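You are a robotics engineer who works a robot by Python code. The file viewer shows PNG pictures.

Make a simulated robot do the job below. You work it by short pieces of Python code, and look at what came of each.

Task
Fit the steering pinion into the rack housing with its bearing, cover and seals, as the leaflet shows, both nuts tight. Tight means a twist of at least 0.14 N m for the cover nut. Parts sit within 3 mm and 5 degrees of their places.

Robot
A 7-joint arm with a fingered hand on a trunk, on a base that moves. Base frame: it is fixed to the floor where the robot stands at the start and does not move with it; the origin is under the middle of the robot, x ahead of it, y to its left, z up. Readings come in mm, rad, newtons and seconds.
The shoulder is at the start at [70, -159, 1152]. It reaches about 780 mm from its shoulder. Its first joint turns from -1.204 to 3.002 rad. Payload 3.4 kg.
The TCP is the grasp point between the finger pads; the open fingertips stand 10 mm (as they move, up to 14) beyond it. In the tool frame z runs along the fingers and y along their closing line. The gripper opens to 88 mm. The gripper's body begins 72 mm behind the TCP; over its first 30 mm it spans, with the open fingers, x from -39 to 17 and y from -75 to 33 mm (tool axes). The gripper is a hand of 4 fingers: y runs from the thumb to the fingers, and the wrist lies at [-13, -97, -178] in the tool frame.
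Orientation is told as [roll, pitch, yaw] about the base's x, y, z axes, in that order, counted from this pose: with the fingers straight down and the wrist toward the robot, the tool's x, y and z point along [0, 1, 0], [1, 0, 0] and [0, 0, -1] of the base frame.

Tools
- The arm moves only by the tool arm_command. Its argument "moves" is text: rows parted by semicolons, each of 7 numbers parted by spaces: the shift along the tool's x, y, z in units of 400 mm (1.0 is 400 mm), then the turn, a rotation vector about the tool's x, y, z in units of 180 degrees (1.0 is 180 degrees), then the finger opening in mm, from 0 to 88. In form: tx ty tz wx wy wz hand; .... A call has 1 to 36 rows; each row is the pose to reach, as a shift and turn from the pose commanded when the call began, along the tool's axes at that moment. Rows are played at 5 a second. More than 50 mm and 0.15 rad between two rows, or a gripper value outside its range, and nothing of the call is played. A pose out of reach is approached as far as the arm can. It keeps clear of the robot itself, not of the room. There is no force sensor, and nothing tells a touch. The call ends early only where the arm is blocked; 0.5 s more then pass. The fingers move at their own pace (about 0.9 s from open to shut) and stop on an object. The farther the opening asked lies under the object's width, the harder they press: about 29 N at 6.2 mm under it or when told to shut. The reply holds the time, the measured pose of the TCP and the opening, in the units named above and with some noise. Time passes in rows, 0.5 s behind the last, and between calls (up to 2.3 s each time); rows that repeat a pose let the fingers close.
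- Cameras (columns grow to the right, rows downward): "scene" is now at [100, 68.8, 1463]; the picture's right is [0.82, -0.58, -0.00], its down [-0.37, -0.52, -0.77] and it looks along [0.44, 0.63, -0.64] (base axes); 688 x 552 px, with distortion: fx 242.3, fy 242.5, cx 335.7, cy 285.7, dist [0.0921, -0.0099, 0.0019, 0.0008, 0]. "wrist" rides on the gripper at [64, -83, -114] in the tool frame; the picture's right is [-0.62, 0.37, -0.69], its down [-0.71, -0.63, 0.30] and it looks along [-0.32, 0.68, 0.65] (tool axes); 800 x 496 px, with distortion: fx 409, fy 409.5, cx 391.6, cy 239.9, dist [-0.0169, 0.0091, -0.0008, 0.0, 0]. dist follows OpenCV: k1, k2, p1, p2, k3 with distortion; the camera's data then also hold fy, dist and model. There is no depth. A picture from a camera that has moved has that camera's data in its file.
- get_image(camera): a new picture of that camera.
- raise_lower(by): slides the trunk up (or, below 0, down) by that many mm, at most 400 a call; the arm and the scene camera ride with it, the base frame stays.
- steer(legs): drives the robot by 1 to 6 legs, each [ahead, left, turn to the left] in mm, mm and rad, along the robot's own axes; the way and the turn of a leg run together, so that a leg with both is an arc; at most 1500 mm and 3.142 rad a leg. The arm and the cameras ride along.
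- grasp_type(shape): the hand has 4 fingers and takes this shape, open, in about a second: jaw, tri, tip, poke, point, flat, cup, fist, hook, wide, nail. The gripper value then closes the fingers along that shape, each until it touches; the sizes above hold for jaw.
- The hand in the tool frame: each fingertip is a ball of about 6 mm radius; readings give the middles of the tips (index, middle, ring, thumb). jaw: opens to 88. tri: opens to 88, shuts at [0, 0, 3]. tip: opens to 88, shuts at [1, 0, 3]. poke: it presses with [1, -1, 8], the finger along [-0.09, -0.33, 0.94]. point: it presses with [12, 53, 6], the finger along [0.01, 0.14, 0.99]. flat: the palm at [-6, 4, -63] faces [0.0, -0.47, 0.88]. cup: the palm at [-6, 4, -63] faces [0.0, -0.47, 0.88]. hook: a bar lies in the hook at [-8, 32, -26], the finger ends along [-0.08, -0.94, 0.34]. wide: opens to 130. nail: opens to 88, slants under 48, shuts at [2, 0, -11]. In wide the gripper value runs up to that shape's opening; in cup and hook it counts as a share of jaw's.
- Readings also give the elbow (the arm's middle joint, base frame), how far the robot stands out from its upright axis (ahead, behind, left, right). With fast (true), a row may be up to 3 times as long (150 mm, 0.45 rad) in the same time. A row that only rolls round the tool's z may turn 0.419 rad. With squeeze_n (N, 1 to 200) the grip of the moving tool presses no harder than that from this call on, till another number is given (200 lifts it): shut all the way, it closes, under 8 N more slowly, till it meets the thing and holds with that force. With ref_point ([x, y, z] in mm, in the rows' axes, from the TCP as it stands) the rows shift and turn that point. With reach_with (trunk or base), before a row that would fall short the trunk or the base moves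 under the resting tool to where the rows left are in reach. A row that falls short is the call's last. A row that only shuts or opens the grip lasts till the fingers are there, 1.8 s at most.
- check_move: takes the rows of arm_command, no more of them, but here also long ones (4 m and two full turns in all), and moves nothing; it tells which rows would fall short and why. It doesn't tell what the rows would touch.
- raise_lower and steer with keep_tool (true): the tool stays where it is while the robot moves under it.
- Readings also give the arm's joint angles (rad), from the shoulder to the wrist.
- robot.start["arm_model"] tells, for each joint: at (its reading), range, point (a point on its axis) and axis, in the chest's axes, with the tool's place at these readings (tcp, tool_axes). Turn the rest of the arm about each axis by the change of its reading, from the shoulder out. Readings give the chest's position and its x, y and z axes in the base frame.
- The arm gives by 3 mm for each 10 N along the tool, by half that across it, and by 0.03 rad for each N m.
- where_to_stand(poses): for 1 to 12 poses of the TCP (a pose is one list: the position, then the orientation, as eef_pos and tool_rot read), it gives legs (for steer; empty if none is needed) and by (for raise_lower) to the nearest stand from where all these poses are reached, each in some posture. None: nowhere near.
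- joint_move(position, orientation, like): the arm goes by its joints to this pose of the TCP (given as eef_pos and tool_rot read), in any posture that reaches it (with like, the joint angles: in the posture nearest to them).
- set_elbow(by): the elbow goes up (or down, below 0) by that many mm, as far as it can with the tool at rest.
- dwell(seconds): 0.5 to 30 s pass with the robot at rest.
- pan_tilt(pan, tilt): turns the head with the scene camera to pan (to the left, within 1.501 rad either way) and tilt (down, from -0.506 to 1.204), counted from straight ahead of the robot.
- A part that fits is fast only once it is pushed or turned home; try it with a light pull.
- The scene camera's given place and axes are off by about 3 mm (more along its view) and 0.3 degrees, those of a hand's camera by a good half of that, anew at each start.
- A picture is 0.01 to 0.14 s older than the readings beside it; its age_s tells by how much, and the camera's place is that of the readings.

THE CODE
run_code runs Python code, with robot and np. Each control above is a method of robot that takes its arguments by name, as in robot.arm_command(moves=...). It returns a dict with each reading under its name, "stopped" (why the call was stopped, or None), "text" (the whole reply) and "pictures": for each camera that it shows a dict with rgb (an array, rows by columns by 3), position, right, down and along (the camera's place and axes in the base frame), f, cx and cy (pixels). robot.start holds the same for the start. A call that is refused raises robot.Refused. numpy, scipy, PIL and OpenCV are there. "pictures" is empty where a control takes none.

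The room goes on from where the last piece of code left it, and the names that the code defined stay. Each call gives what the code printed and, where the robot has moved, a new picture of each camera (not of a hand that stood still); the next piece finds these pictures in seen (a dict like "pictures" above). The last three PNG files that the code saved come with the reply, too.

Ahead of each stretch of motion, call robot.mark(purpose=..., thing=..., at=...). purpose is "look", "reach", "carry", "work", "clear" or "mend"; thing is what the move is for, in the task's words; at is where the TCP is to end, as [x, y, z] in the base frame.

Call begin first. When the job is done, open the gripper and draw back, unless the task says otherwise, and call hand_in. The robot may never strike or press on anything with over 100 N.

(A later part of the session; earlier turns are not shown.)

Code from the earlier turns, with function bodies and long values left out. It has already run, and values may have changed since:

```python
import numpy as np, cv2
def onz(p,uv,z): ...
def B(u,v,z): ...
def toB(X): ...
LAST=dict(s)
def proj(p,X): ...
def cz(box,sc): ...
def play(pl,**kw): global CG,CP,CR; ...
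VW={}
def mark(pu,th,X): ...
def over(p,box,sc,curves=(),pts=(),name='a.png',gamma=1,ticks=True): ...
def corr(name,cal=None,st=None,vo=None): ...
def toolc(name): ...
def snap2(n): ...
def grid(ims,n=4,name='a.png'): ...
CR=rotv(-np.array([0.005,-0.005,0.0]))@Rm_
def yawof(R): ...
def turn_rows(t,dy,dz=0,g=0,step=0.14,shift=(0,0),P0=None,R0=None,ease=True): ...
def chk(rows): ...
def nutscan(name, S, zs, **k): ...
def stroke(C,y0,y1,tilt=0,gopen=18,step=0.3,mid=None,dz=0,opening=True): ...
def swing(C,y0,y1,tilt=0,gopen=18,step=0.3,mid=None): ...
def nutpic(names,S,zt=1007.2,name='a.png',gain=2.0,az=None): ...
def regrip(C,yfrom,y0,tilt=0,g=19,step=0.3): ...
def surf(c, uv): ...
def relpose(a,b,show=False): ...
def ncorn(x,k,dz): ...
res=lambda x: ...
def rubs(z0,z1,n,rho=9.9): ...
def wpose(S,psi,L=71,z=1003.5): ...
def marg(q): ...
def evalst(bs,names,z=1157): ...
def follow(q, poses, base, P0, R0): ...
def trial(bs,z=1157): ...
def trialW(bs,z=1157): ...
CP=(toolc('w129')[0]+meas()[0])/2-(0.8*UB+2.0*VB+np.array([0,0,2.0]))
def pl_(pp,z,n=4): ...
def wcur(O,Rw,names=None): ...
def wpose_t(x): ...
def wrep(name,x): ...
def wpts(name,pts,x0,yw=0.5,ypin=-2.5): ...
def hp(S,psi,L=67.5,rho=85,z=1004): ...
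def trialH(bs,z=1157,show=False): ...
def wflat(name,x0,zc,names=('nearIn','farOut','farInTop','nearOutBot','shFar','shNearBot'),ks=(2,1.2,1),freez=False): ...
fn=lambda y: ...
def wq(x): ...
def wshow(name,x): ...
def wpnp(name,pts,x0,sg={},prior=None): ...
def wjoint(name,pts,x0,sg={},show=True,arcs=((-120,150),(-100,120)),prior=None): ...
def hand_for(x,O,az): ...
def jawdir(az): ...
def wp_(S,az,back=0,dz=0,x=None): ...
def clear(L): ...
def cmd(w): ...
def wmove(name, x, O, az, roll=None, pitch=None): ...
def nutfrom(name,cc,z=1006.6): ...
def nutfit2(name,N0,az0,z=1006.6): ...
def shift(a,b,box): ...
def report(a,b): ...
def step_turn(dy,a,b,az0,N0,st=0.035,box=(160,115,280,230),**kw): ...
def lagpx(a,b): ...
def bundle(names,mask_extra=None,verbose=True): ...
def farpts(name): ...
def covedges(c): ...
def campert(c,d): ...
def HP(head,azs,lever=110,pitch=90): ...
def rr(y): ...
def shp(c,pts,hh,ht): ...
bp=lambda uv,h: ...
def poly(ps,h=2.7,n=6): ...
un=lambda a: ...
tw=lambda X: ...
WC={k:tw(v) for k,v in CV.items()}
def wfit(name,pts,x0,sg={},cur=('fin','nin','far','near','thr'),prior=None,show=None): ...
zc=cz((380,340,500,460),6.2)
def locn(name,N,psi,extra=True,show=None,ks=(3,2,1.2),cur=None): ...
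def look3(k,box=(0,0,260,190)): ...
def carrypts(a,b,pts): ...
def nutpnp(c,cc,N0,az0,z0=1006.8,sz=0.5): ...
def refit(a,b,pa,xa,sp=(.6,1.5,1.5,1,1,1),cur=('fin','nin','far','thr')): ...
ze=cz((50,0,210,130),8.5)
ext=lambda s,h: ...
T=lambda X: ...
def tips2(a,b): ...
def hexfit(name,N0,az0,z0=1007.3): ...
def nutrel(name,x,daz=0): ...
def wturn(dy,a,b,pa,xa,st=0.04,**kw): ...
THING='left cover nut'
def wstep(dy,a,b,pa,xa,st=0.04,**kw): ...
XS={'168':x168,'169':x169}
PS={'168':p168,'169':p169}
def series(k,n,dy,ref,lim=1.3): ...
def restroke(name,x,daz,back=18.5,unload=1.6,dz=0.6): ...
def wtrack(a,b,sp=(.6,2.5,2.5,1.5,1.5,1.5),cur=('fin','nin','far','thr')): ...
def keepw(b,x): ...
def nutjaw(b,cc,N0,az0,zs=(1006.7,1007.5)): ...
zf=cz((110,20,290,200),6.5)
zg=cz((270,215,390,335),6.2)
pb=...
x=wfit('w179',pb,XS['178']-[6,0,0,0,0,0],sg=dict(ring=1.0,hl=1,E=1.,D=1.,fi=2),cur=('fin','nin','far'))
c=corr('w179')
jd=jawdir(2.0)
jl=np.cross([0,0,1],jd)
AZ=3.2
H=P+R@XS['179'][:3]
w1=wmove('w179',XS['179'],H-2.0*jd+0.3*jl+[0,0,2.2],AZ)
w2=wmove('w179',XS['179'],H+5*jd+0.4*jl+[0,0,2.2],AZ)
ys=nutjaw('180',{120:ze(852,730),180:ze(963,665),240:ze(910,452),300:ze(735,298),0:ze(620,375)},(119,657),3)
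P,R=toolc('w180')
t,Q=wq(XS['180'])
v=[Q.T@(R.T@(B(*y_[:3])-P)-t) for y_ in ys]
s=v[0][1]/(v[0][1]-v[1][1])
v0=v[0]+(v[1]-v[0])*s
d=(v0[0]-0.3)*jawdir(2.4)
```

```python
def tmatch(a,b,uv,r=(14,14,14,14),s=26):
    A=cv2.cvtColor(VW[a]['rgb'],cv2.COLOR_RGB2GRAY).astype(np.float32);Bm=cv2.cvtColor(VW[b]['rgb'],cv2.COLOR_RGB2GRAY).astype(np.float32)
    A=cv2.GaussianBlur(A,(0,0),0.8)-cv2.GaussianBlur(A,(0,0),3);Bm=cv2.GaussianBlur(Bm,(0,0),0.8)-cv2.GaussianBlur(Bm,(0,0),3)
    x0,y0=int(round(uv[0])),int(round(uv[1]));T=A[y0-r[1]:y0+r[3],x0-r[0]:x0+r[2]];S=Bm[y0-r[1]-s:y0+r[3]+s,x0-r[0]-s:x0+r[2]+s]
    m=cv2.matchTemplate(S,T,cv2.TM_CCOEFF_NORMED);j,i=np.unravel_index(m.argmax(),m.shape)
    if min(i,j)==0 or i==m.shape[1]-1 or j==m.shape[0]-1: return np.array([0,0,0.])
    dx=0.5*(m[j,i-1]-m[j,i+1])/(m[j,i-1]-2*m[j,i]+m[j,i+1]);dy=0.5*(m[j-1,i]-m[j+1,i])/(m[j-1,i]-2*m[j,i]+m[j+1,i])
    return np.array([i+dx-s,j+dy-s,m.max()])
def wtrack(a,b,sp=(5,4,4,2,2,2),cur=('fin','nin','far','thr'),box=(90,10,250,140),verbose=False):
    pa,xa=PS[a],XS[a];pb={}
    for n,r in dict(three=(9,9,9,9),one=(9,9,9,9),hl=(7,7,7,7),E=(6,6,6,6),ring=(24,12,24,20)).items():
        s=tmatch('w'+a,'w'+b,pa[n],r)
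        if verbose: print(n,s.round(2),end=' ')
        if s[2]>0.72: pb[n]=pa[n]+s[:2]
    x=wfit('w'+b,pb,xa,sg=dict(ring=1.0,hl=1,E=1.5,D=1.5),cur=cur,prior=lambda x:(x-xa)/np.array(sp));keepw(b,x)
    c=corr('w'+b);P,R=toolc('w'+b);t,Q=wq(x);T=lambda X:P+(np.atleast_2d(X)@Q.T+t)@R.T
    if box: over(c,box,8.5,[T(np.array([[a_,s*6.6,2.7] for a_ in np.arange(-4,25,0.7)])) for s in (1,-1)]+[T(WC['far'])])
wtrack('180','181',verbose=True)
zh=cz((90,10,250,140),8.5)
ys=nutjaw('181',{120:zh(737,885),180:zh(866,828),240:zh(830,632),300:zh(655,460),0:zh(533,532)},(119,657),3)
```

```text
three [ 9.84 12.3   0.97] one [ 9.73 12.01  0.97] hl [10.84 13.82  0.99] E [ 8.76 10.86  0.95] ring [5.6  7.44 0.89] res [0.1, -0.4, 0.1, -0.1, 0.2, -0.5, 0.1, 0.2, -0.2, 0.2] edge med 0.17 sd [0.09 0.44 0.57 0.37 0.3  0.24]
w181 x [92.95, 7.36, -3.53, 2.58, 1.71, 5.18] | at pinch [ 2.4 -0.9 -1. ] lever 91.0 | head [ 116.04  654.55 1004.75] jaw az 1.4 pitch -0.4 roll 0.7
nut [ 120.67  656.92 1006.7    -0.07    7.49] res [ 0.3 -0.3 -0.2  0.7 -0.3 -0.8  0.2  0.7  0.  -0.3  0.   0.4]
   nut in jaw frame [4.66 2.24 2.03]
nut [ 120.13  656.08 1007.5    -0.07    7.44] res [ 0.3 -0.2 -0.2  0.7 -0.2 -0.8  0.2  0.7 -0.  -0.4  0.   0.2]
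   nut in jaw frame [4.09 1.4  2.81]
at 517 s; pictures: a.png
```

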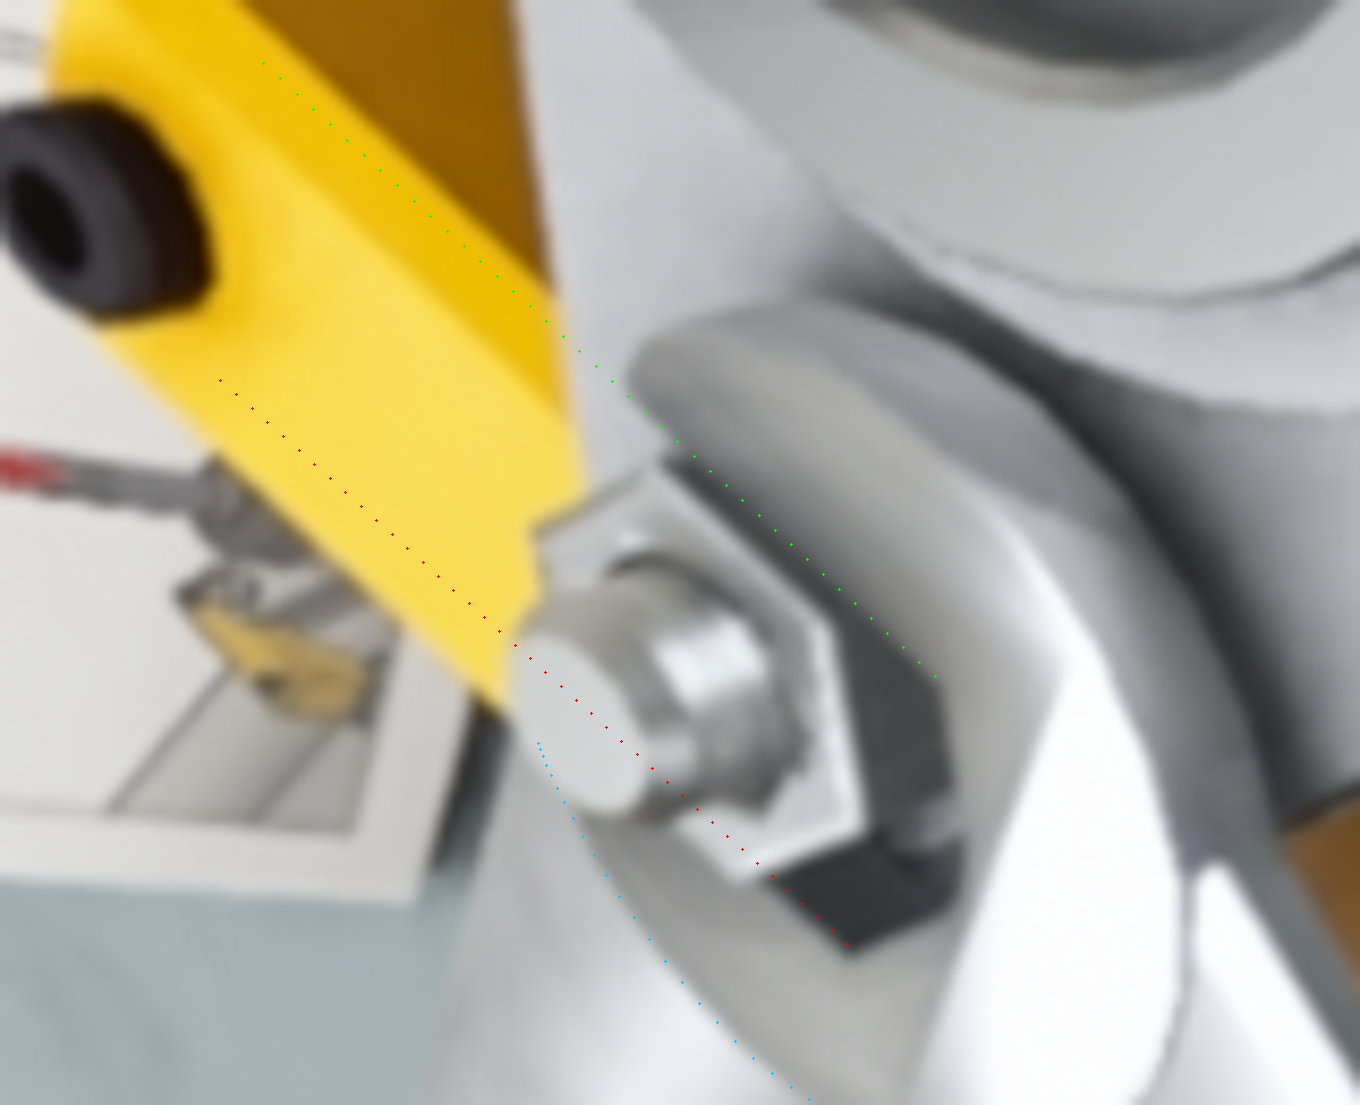

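```python
t,Q=wq(XS['181']);TN=t+Q@[2.8,0,0]
def series(k,n,dy,ref,lim=2.0,box=(110,25,230,155)):
    for i in range(n):
        a,b=str(k),str(k+1);rows=turn_rows(TN,dy,step=0.045);mark('work',THING,rows[-1][0]);r=play(rows);snap2(b);print(LAST['fingertips']);k+=1
        wtrack(a,b,sp=(1,2,2.5,1.5,1.5,1.5),box=None);dx=XS[b]-XS[ref];print('   change since',ref,dx.round(2))
        if r.get('stopped') or abs(dx[2])>lim or abs(dx[4])>lim or abs(dx[1])>4 or abs(dx[0])>2.5: break
    grid([over(corr('w'+k_),(320,245,440,375),5.4,name=None,gamma=0.6) for k_ in (ref,b)]+[over(corr('w'+k_),box,5.4,name=None) for k_ in (ref,b)],2)
    return k
k=series(181,3,-8,'181')
```

```text
t 518.3 tcp [  29.23  690.74 1004.5 ] meas-cmd [ 1.4   6.35 -0.08] rot [0.0008, -0.0072, 0.0054] w 0.1 q [1.782, 0.421, 1.189, 1.82, 1.038, 0.506, 0.749] chest z 1156.0
[[6.4, 1.7, 3.6], [-8.0, 1.2, 2.8], [-20.6, -2.7, -56.3], [1.0, -3.9, 2.3]]
res [-0.1, -0.1, 0.0, -0.0, 0.1, -0.0, -0.2, 0.1, 0.1, 0.3] edge med 0.25 sd [0.09 0.38 0.5  0.39 0.26 0.23]
w182 x [92.9, 7.87, -3.09, 4.48, 1.44, 5.44] | at pinch [ 2.4 -0.8 -1.1] lever 90.9 | head [ 115.13  655.99 1005.25] jaw az -6.1 pitch -0.8 roll -1.1
   change since 181 [-0.06  0.51  0.44  1.9  -0.27  0.26]
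t 519.9 tcp [  34.59  702.82 1004.4 ] meas-cmd [ 0.95  6.37 -0.18] rot [0.0011, -0.0098, 0.0002] w 0.1 q [1.733, 0.353, 1.251, 1.803, 0.88, 0.672, 0.977] chest z 1156.0
[[6.4, 1.7, 3.6], [-8.0, 1.2, 2.8], [-20.6, -2.7, -56.3], [1.0, -3.9, 2.3]]
res [0.1, 0.2, 0.0, 0.1, -0.0, 0.1, -6.9, -8.1, 0.1, 0.3] edge med 0.22 sd [0.09 0.38 0.5  0.38 0.26 0.23]
w183 x [92.97, 8.7, -2.49, 4.42, 0.99, 6.02] | at pinch [ 2.4 -0.9 -1.3] lever 91.1 | head [ 116.4   656.5  1004.96] jaw az -13.9 pitch -1.1 roll -1.0
   change since 181 [ 0.02  1.34  1.04  1.84 -0.72  0.83]
t 521.7 tcp [  42.02  713.29 1004.6 ] meas-cmd [0.94 5.69 0.02] rot [-0.0022, -0.0074, 0.0077] w 0.1 q [1.709, 0.271, 1.283, 1.752, 0.819, 0.805, 1.122] chest z 1156.0
[[6.4, 1.7, 3.6], [-8.0, 1.2, 2.8], [-20.6, -2.7, -56.3], [1.0, -3.9, 2.3]]
res [-0.1, 0.0, -0.1, 0.1, 0.1, -0.2, -0.0, 0.0, 0.0, 0.1] edge med 0.16 sd [0.08 0.35 0.46 0.36 0.24 0.21]
w184 x [93.02, 8.42, -2.7, 4.61, 1.04, 5.93] | at pinch [ 2.4 -1.  -1.4] lever 91.1 | head [ 116.1   656.44 1004.54] jaw az -21.7 pitch -1.3 roll -1.2
   change since 181 [ 0.06  1.06  0.83  2.03 -0.67  0.74]
at 522 s; pictures: scene, wrist, a.png
```

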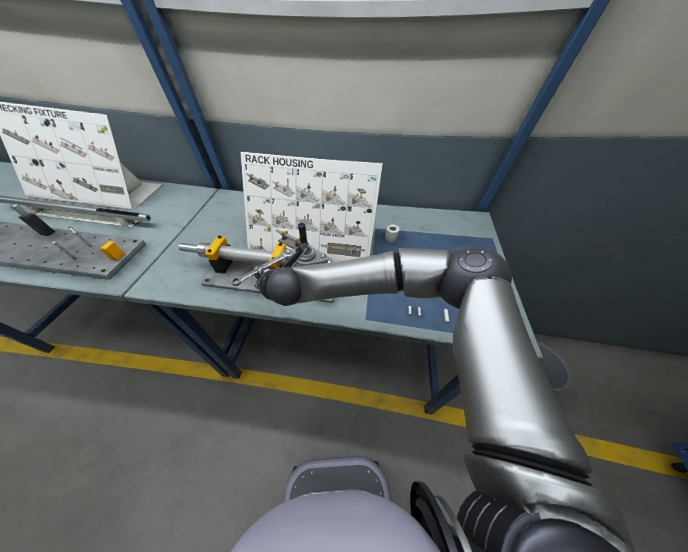

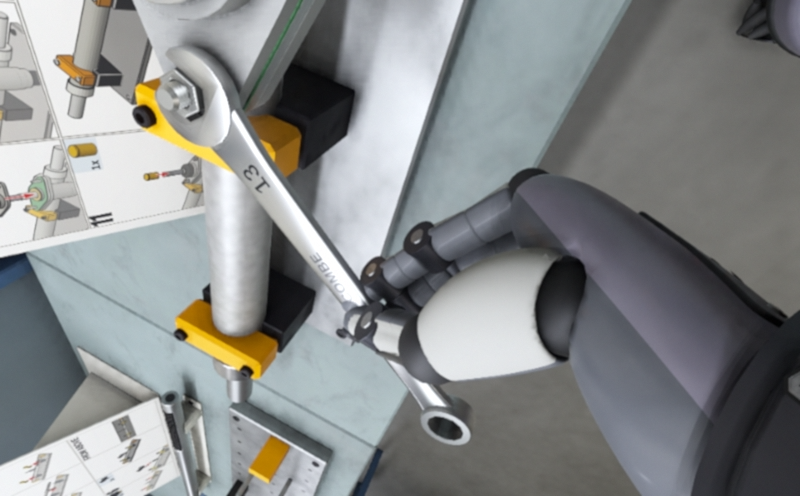

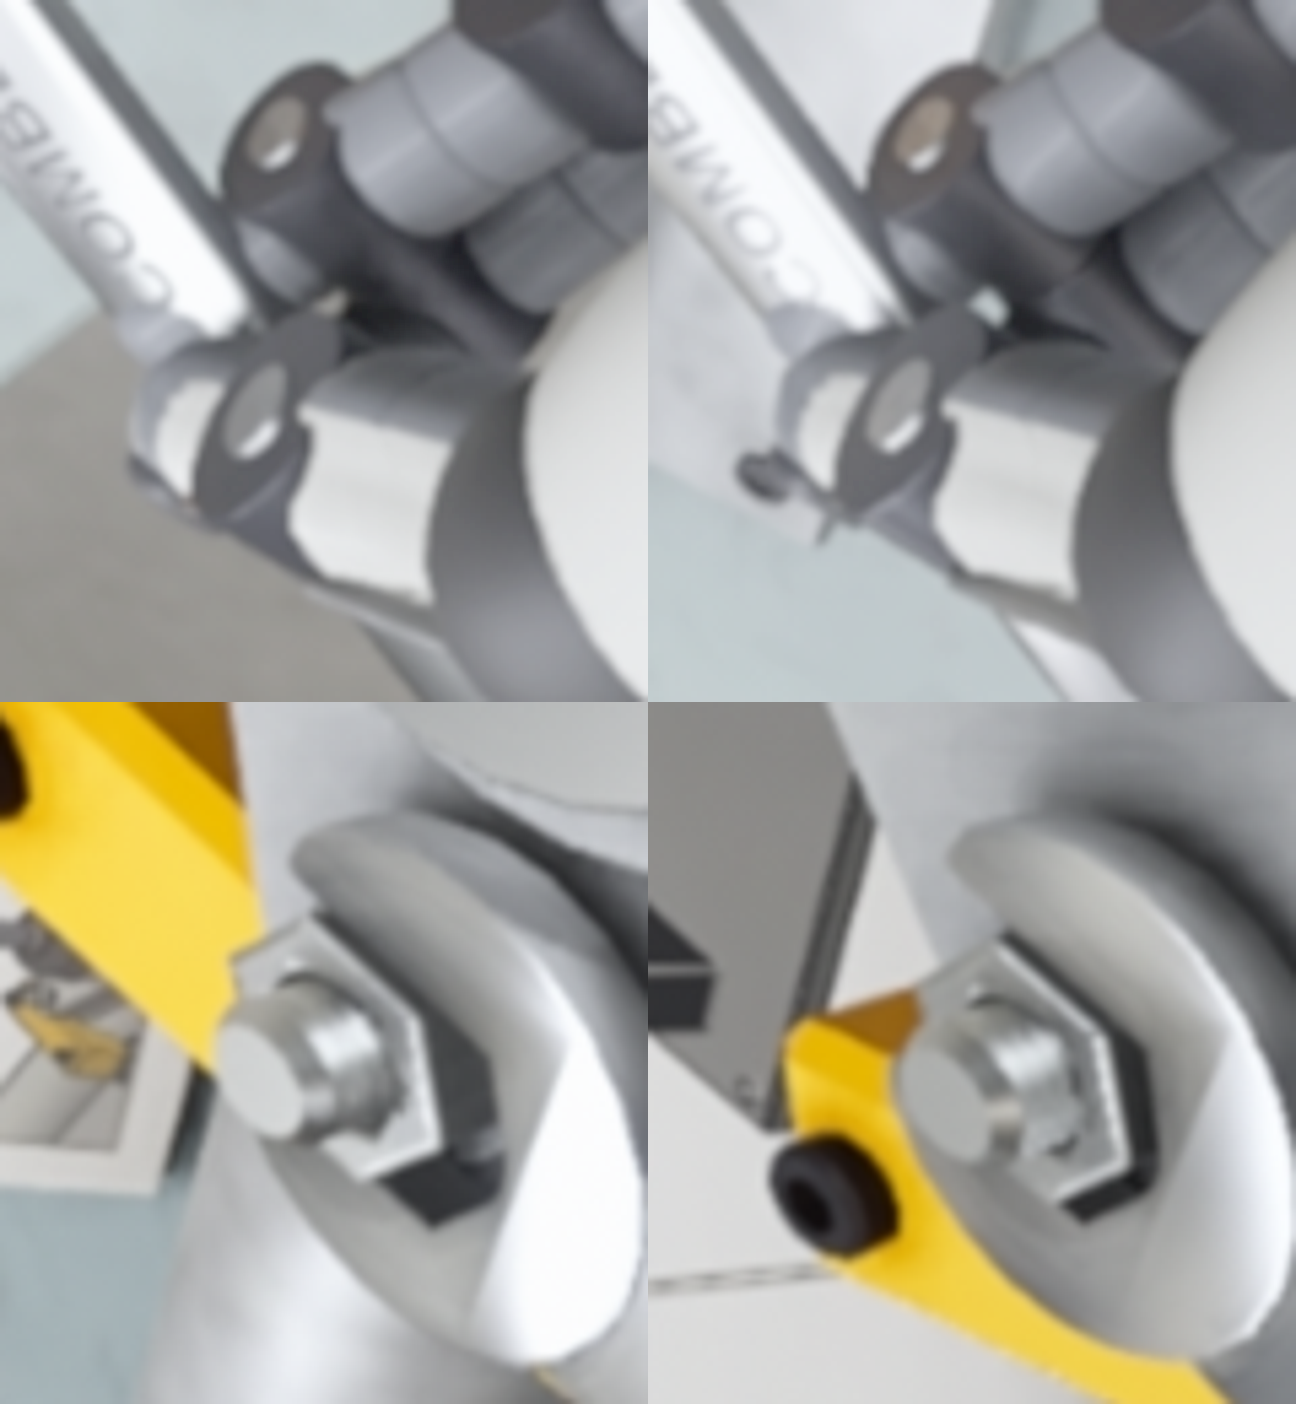

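```python
ims=[]
for n in ('w163','w165','w178','w179'):
    c=corr(n);S=B(119.1,657,1006)
    # virtual view: rectify about the nut so that up is up
    a=un(S-c['position']);r_=un(np.cross(a,[0,0,1]));d_=np.cross(a,r_);dist=np.linalg.norm(S-c['position'])
    gx,gy=np.meshgrid(np.linspace(-12,12,720),np.linspace(-11,13,720));X=S+gx[...,None]*r_+gy[...,None]*d_
    uv=proj(c,X.reshape(-1,3)).reshape(720,720,2).astype(np.float32);im=cv2.remap(VW[n]['rgb'],uv[...,0],uv[...,1],cv2.INTER_CUBIC)
    im=np.clip((im.astype(float)-40)*1.45,0,255).astype(np.uint8);cv2.putText(im,'%s el %.1f'%(n,np.degrees(np.arcsin(-a[2]))),(5,20),0,0.7,(255,0,0),2);ims.append(im)
grid(ims,2)
```

```text
at 522 s; pictures: a.png
```

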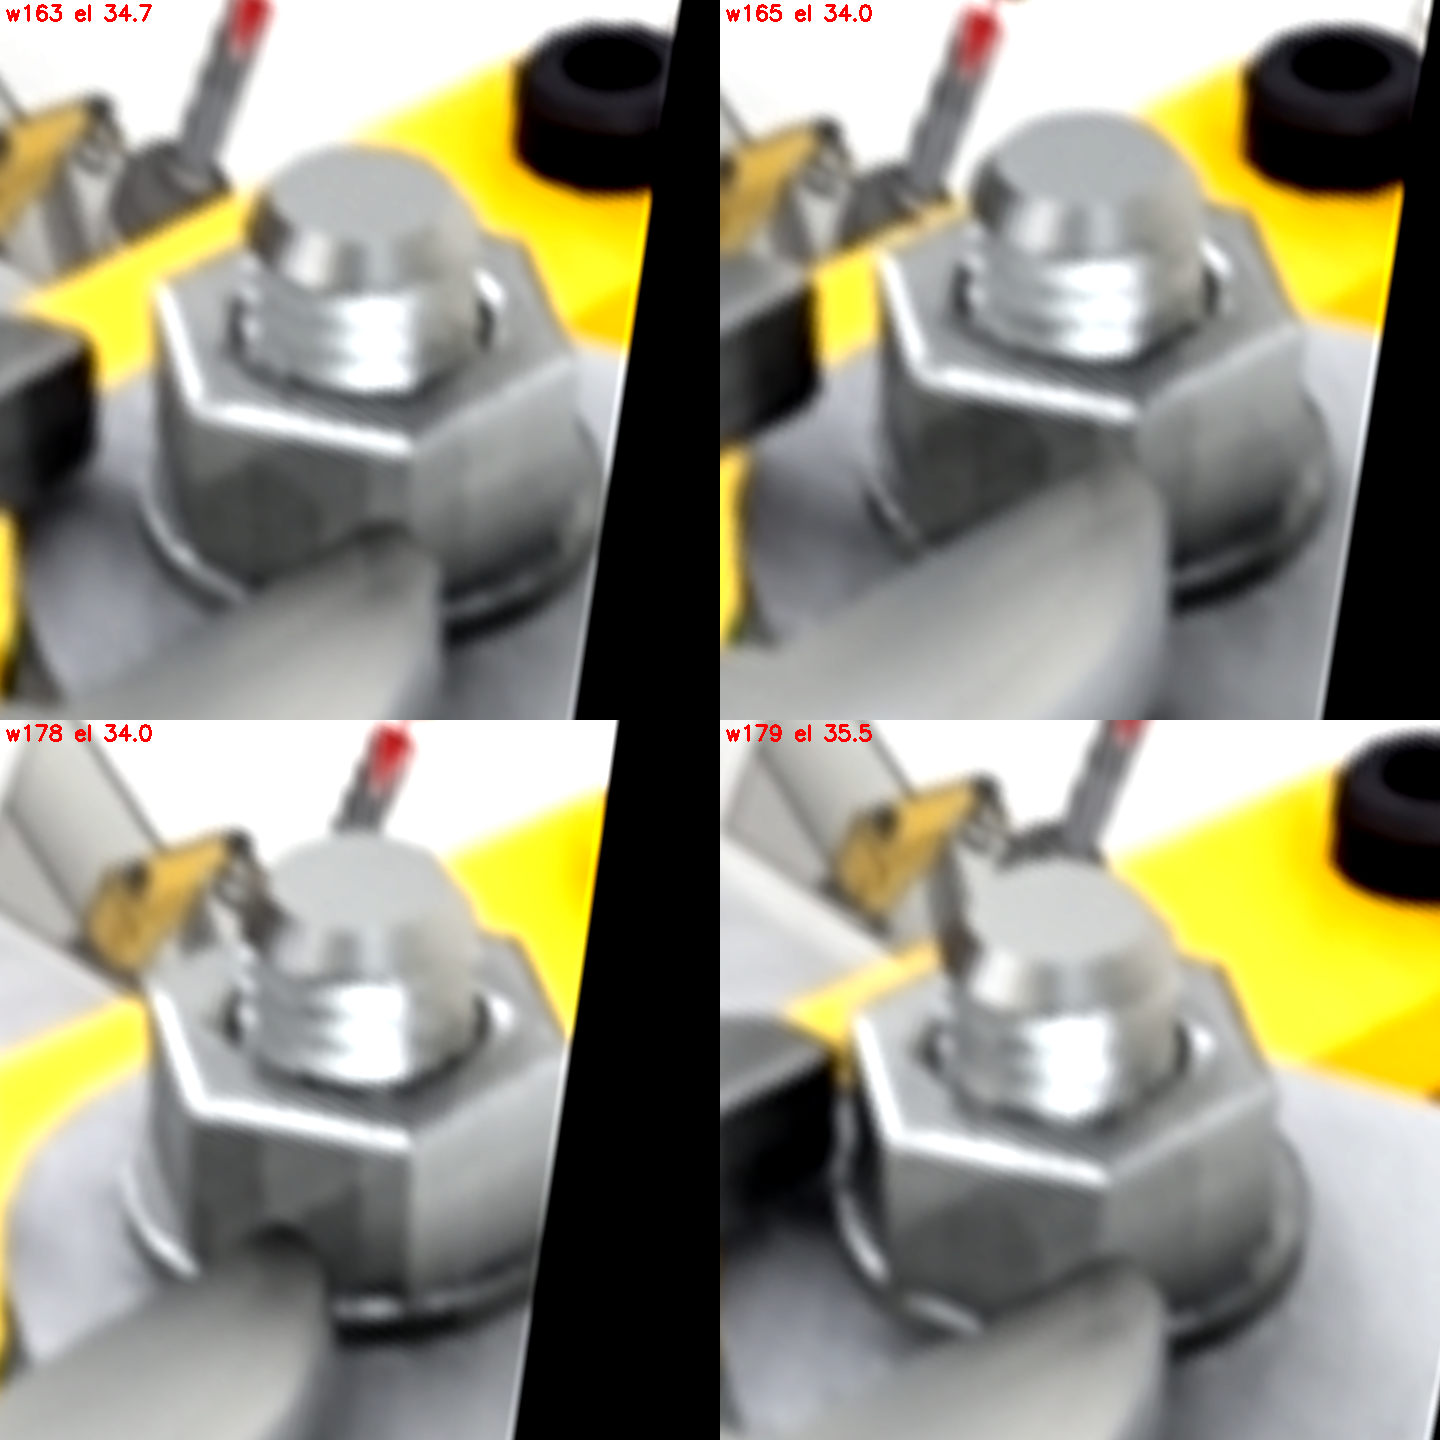

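```python
def rect(n,S,half=12,N=480,gain=1.45,o=40,gam=1):
    c=corr(n);a=un(S-c['position']);r_=un(np.cross(a,[0,0,1]));d_=np.cross(a,r_)
    gx,gy=np.meshgrid(np.linspace(-half,half,N),np.linspace(-half,half,N));X=S+gx[...,None]*r_+gy[...,None]*d_
    uv=proj(c,X.reshape(-1,3)).reshape(N,N,2).astype(np.float32);im=cv2.remap(VW[n]['rgb'],uv[...,0],uv[...,1],cv2.INTER_CUBIC)
    im=(255*np.clip((im.astype(float)-o)*gain/255,0,1)**gam).astype(np.uint8);cv2.putText(im,'%s el %.1f d %.0f'%(n,np.degrees(np.arcsin(-a[2])),np.linalg.norm(S-c['position'])),(5,20),0,0.6,(255,0,0),2);return im
grid([rect('w%d'%k,B(119.1,657,1006),gain=2.3,o=10,gam=0.8) for k in (119,120,121,122,123,124,125,127,128)],3)
```

```text
at 522 s; pictures: a.png
```

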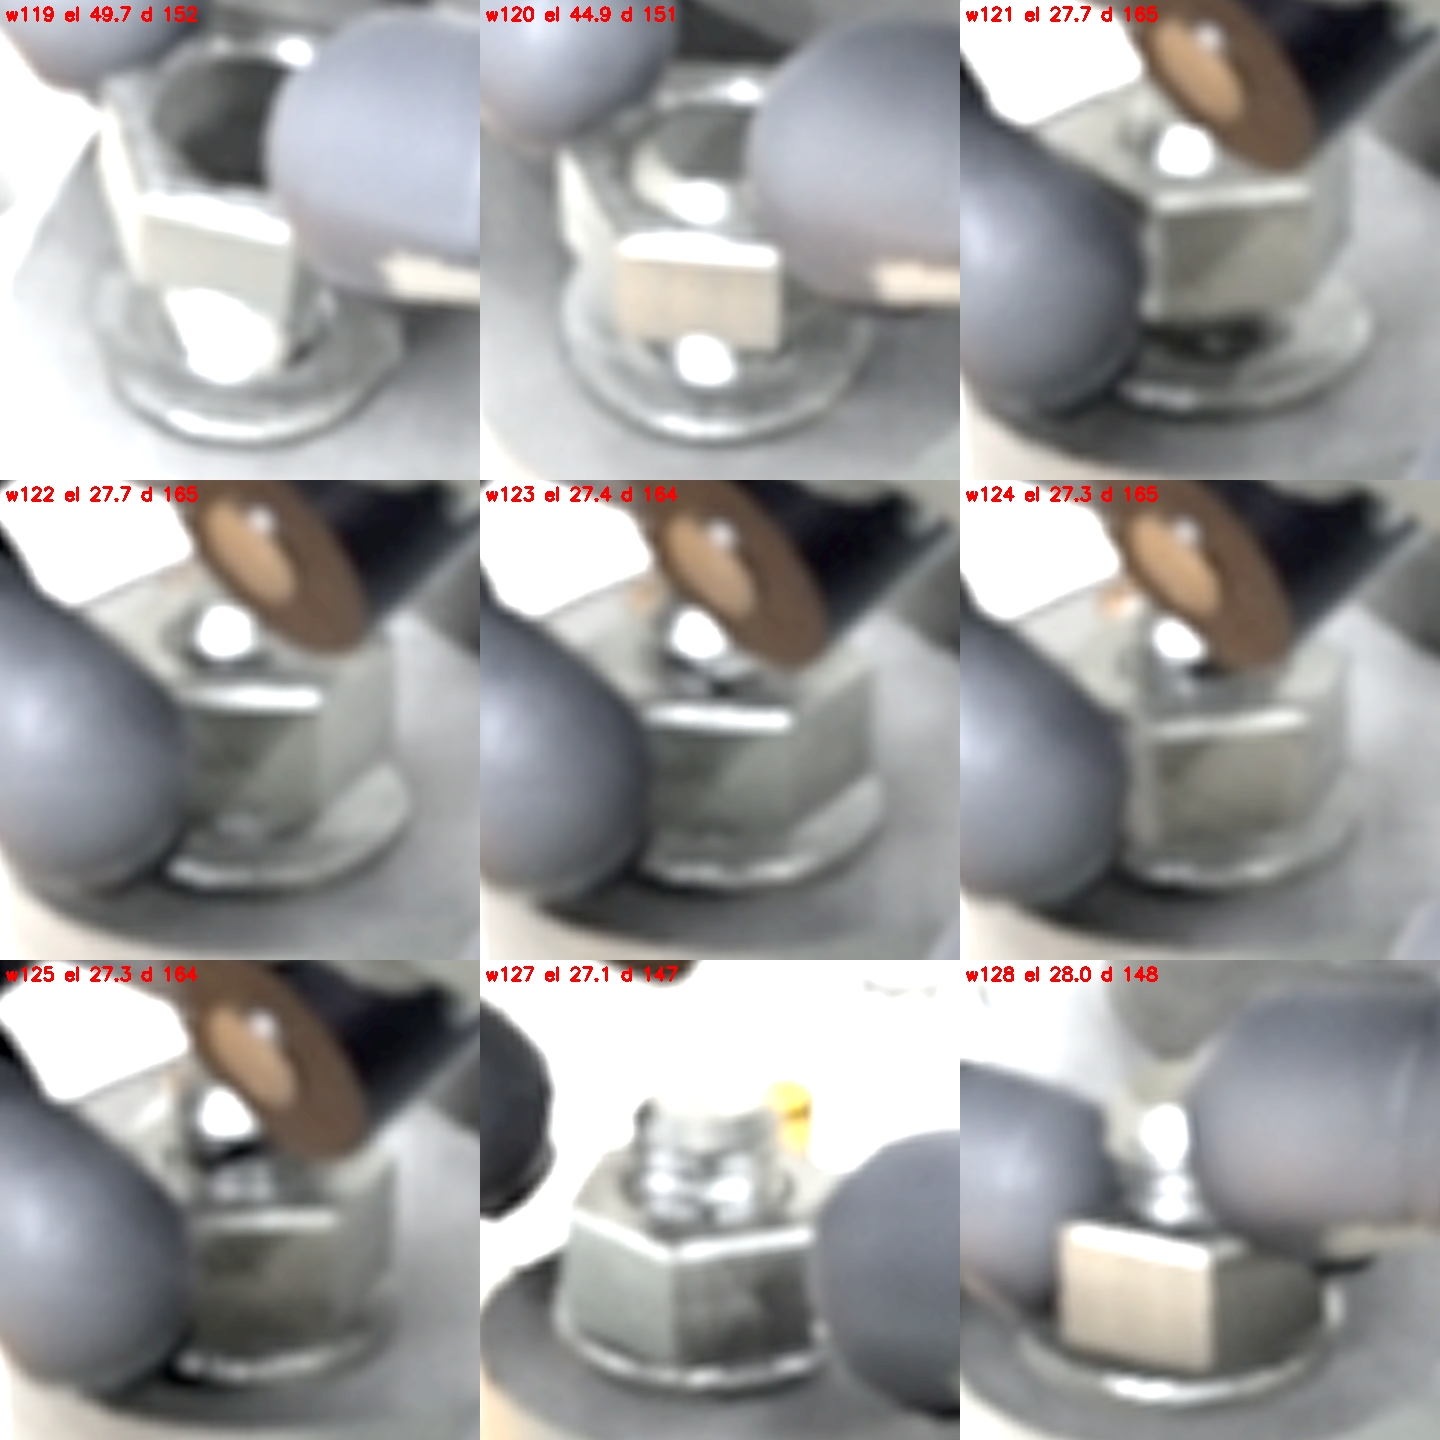

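```python
k=series(184,4,-9,'184',lim=1.8)
```

```text
t 523.1 tcp [  52.24  723.24 1004.1 ] meas-cmd [ 1.04  4.49 -0.48] rot [0.0004, -0.0075, 0.0018] w 0.1 q [1.688, 0.166, 1.304, 1.665, 0.778, 0.946, 1.264] chest z 1158.0
[[6.4, 1.7, 3.6], [-8.0, 1.2, 2.8], [-20.6, -2.7, -56.3], [2.1, -4.4, 1.7]]
res [-0.0, 0.0, -0.2, -0.0, 0.1, -0.1, -0.1, 0.1, 0.1, 0.0] edge med 0.25 sd [0.08 0.36 0.47 0.38 0.25 0.21]
w185 x [93.21, 7.52, -1.99, 5.45, 0.51, 5.46] | at pinch [ 2.4 -1.2 -1.6] lever 91.2 | head [ 117.43  657.71 1003.7 ] jaw az -30.3 pitch -0.8 roll -2.1
   change since 184 [ 0.19 -0.9   0.72  0.84 -0.53 -0.47]
t 524.5 tcp [  63.21  733.77 1004.7 ] meas-cmd [0.27 5.58 0.12] rot [-0.0008, -0.0074, 0.0029] w 0.1 q [1.674, 0.051, 1.316, 1.543, 0.784, 1.068, 1.36] chest z 1158.0
[[6.4, 1.7, 3.6], [-6.1, 1.5, 2.3], [-20.6, -2.7, -56.3], [2.1, -4.4, 1.7]]
res [-0.0, 0.0, 0.0, 0.0, 0.0, -0.2, -0.1, 0.0, 0.0, 0.2] edge med 0.18 sd [0.08 0.35 0.47 0.37 0.24 0.22]
w186 x [93.33, 8.47, -1.53, 5.66, 0.37, 6.1] | at pinch [ 2.4 -1.3 -1.4] lever 91.5 | head [ 117.87  657.21 1004.55] jaw az -39.2 pitch -1.5 roll -2.3
   change since 184 [ 0.32  0.05  1.17  1.04 -0.67  0.17]
t 525.9 tcp [  76.35  742.11 1003.5 ] meas-cmd [ 0.33  6.43 -1.08] rot [-0.0013, -0.0054, -0.0001] w 0.1 q [1.655, -0.066, 1.325, 1.381, 0.803, 1.162, 1.428] chest z 1156.7
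[[8.3, 1.9, 4.1], [-8.1, 0.9, 2.9], [-20.6, -2.7, -56.3], [1.0, -4.6, 2.0]]
res [-0.1, -0.2, -0.0, -0.1, 0.1, 0.1, -0.2, 0.1, 0.1, -0.0] edge med 0.14 sd [0.08 0.36 0.47 0.37 0.25 0.21]
w187 x [93.09, 7.03, -2.43, 5.6, 0.89, 5.21] | at pinch [ 2.4 -1.3 -1.4] lever 91.1 | head [ 117.05  658.42 1004.48] jaw az -48.9 pitch -0.6 roll -2.2
   change since 184 [ 0.08 -1.39  0.27  0.99 -0.16 -0.72]
t 527.5 tcp [  90.32  746.93 1004.7 ] meas-cmd [0.21 5.91 0.12] rot [0.0018, -0.0032, 0.0019] w 0.1 q [1.634, -0.185, 1.332, 1.189, 0.827, 1.237, 1.466] chest z 1156.7
[[7.8, 0.5, 3.4], [-5.9, -0.4, 3.3], [-20.6, -2.7, -56.3], [1.8, -3.3, 2.4]]
res [0.0, -0.1, 0.2, 0.1, 0.1, 0.1, -2.5, -3.0, 0.0, 0.2] edge med 0.16 sd [0.08 0.39 0.51 0.38 0.26 0.23]
w188 x [91.7, 6.86, -2.79, 5.51, 1.21, 5.73] | at pinch [ 2.4 -2.2 -1.3] lever 89.8 | head [ 116.91  658.92 1004.28] jaw az -58.0 pitch -1.4 roll -2.1
   change since 184 [-1.32 -1.56 -0.08  0.89  0.17 -0.2 ]
at 528 s; pictures: scene, wrist, a.png
```

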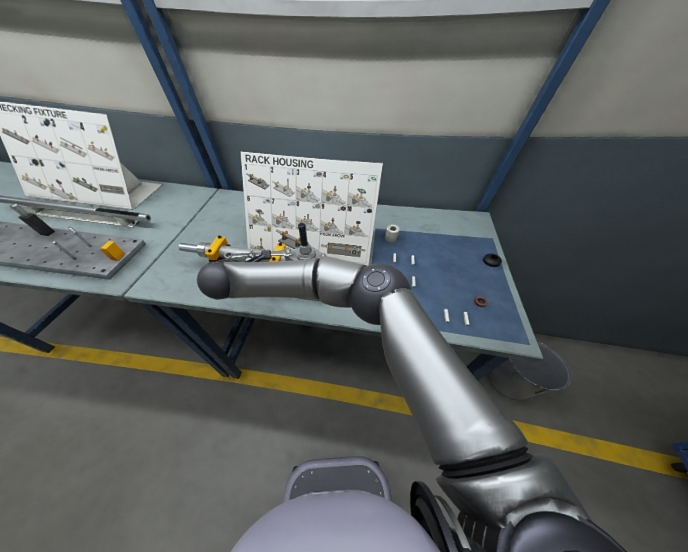

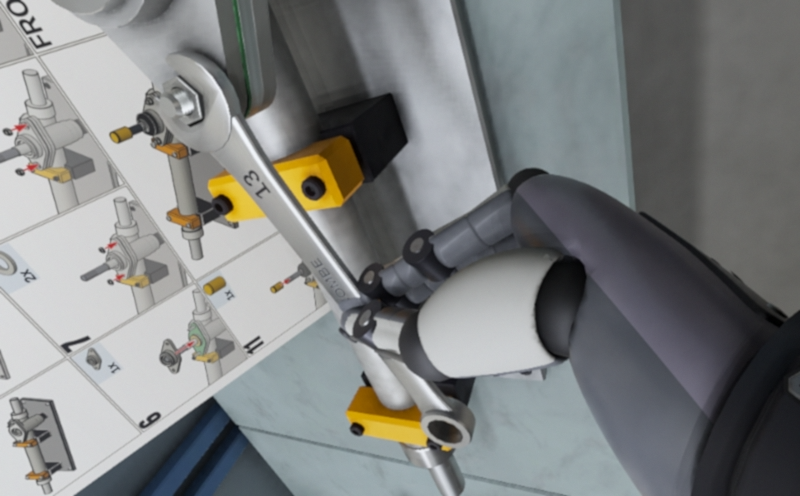

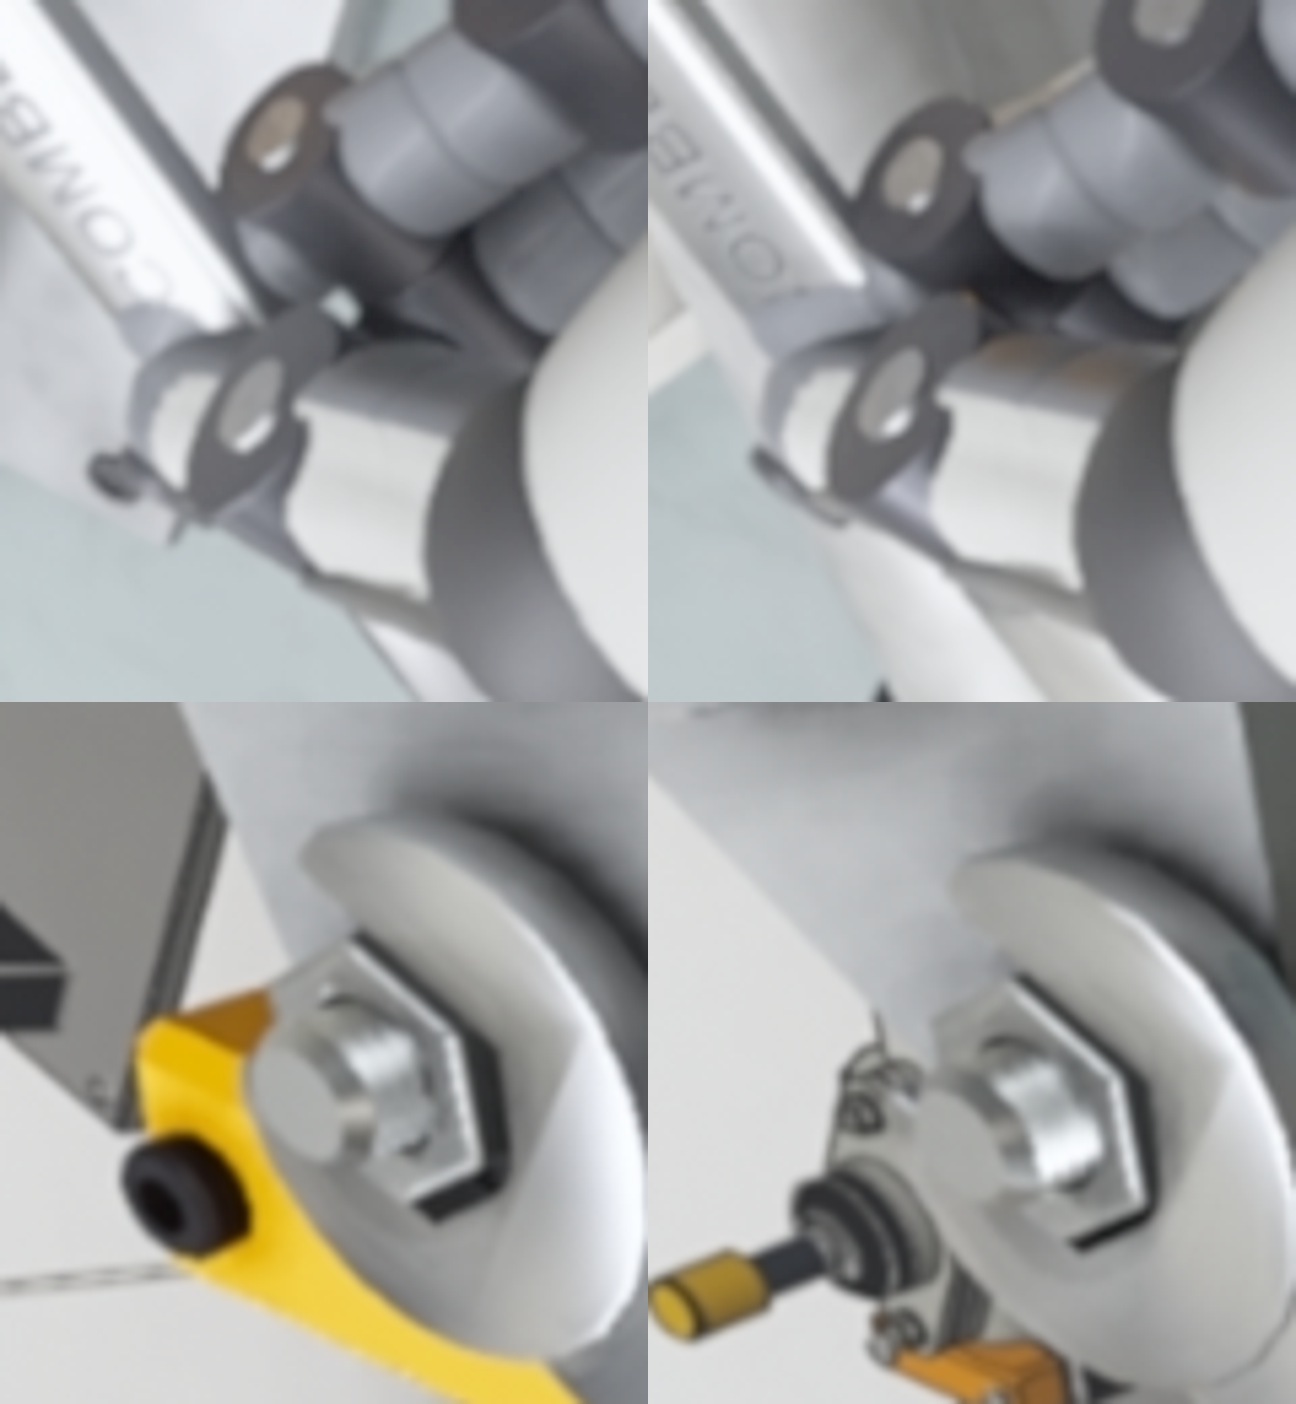

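```python
t,Q=wq(XS['188']);TN=t+Q@[0.5,0,0]
rows=turn_rows(TN,2.2,step=0.02,ease=False);rows=[(p_,R_,0) for p_,R_,g_ in rows]+[(rows[-1][0],rows[-1][1],4.5)]
mark('mend','wrench',rows[-1][0])
play(rows);snap2('189');print(LAST['fingertips'])
wtrack('188','189',box=None,verbose=True)
def tips2(a,b,box=(130,35,250,165)): grid([over(corr('w'+k_),(320,245,440,375),5.4,name=None,gamma=0.6) for k_ in (a,b)]+[over(corr('w'+k_),box,5.4,name=None) for k_ in (a,b)],2)
tips2('188','189')
```

```text
t 529.4 tcp [  87.08  745.68 1004.4 ] meas-cmd [ 0.36  5.73 -0.18] rot [0.0033, -0.0078, 0.0017] w 5.7 q [1.641, -0.154, 1.328, 1.243, 0.817, 1.218, 1.463] chest z 1155.4
[[8.4, 9.8, 4.2], [-6.4, 7.7, 2.8], [-20.4, -5.9, -46.9], [0.0, -8.8, 3.3]]
three [5.3  0.74 0.95] one [5.09 0.59 0.95] hl [4.85 2.26 0.95] E [ 4.71 -2.02  0.75] ring [ -0.37 -10.51   0.49] res [-0.2, -0.0, 0.0, -0.0, -0.3, -0.2, 0.1, 0.5] edge med 0.25 sd [0.09 0.41 0.54 0.4  0.55 0.44]
w189 x [90.56, 7.61, -3.2, 3.43, 1.05, 5.15] | at pinch [ 2.4 -0.4 -1.8] lever 88.5 | head [ 117.02  657.66 1004.41] jaw az -55.7 pitch -0.7 roll -0.4
at 529 s; pictures: scene, wrist, a.png
```

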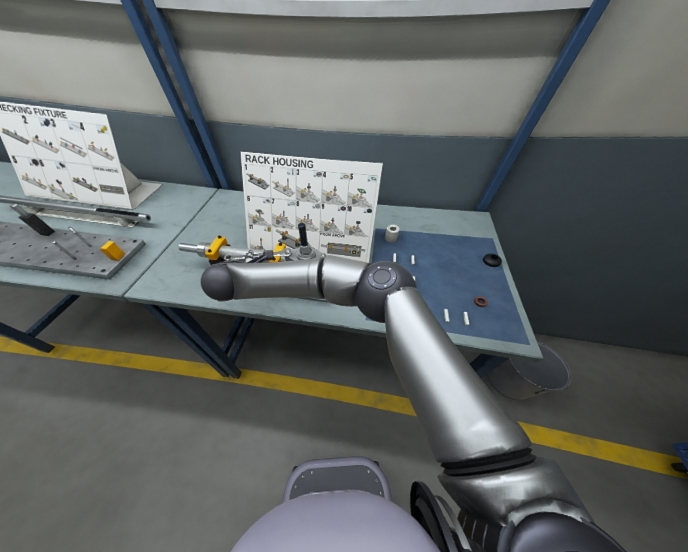

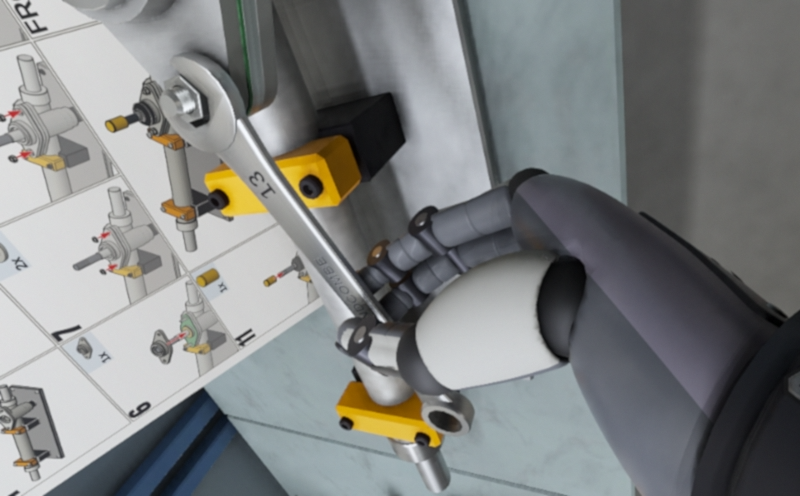

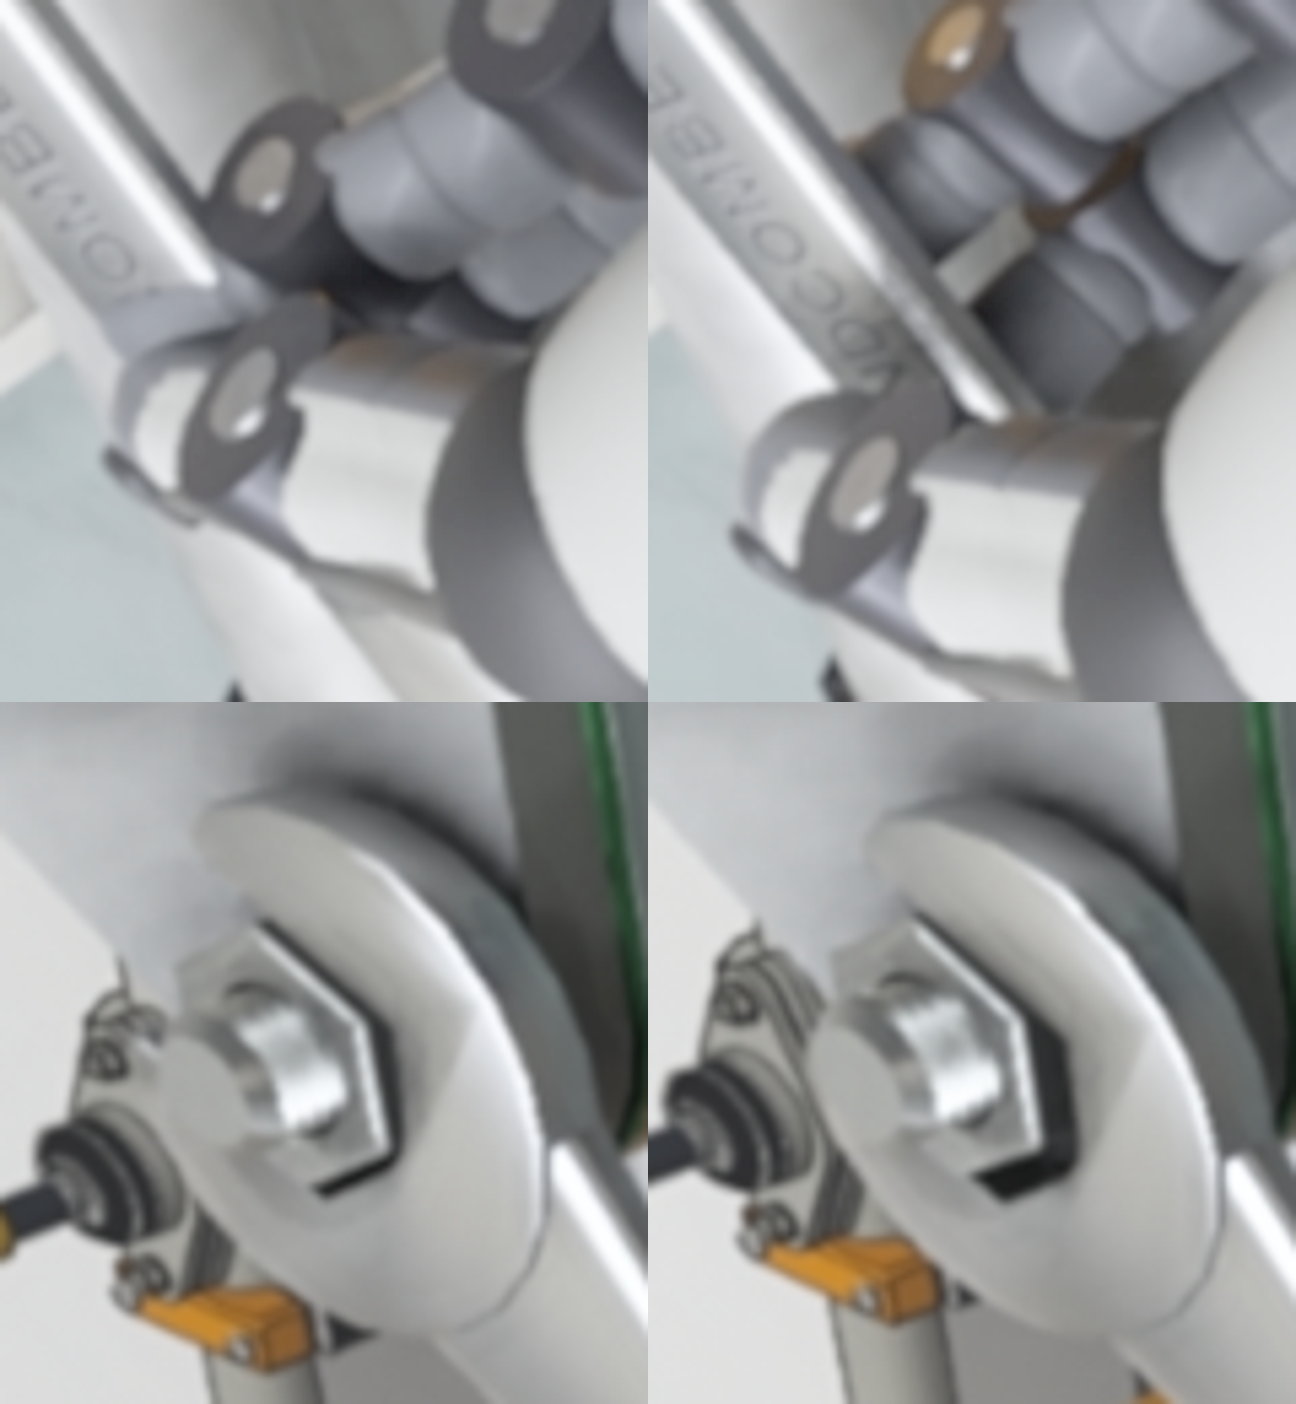

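```python
rows=[(p_,R_,4.5) for p_,R_,g_ in turn_rows(TN,3.4,step=0.03,ease=False)]
mark('mend','wrench',rows[-1][0])
play(rows);snap2('190');print(LAST['fingertips'])
wtrack('189','190',box=None,verbose=True)
tips2('189','190')
```

```text
t 530.3 tcp [  82.82  743.43 1003.8 ] meas-cmd [ 1.25  5.37 -0.78] rot [0.0044, -0.0051, 0.0013] w 4.4 q [1.649, -0.108, 1.326, 1.316, 0.808, 1.19, 1.449] chest z 1155.4
[[7.3, 6.9, 3.4], [-6.4, 7.7, 2.8], [-20.4, -5.9, -46.9], [0.0, -8.8, 3.3]]
three [-1.41  2.82  0.93] one [-1.66  2.91  0.98] hl [-0.75  2.06  0.98] E [-2.3   4.09  0.94] ring [-2.86  9.31  0.64] res [-0.0, -0.1, 0.1, 0.0, -0.1, 0.2, 0.0, 0.0] edge med 0.18 sd [0.09 0.39 0.52 0.37 0.54 0.43]
w190 x [90.15, 6.92, -3.43, 2.85, 1.38, 6.13] | at pinch [ 2.4 -2.6 -1.5] lever 88.3 | head [ 115.4   658.44 1003.15] jaw az -52.8 pitch -1.8 roll 0.3
at 530 s; pictures: scene, wrist, a.png
```

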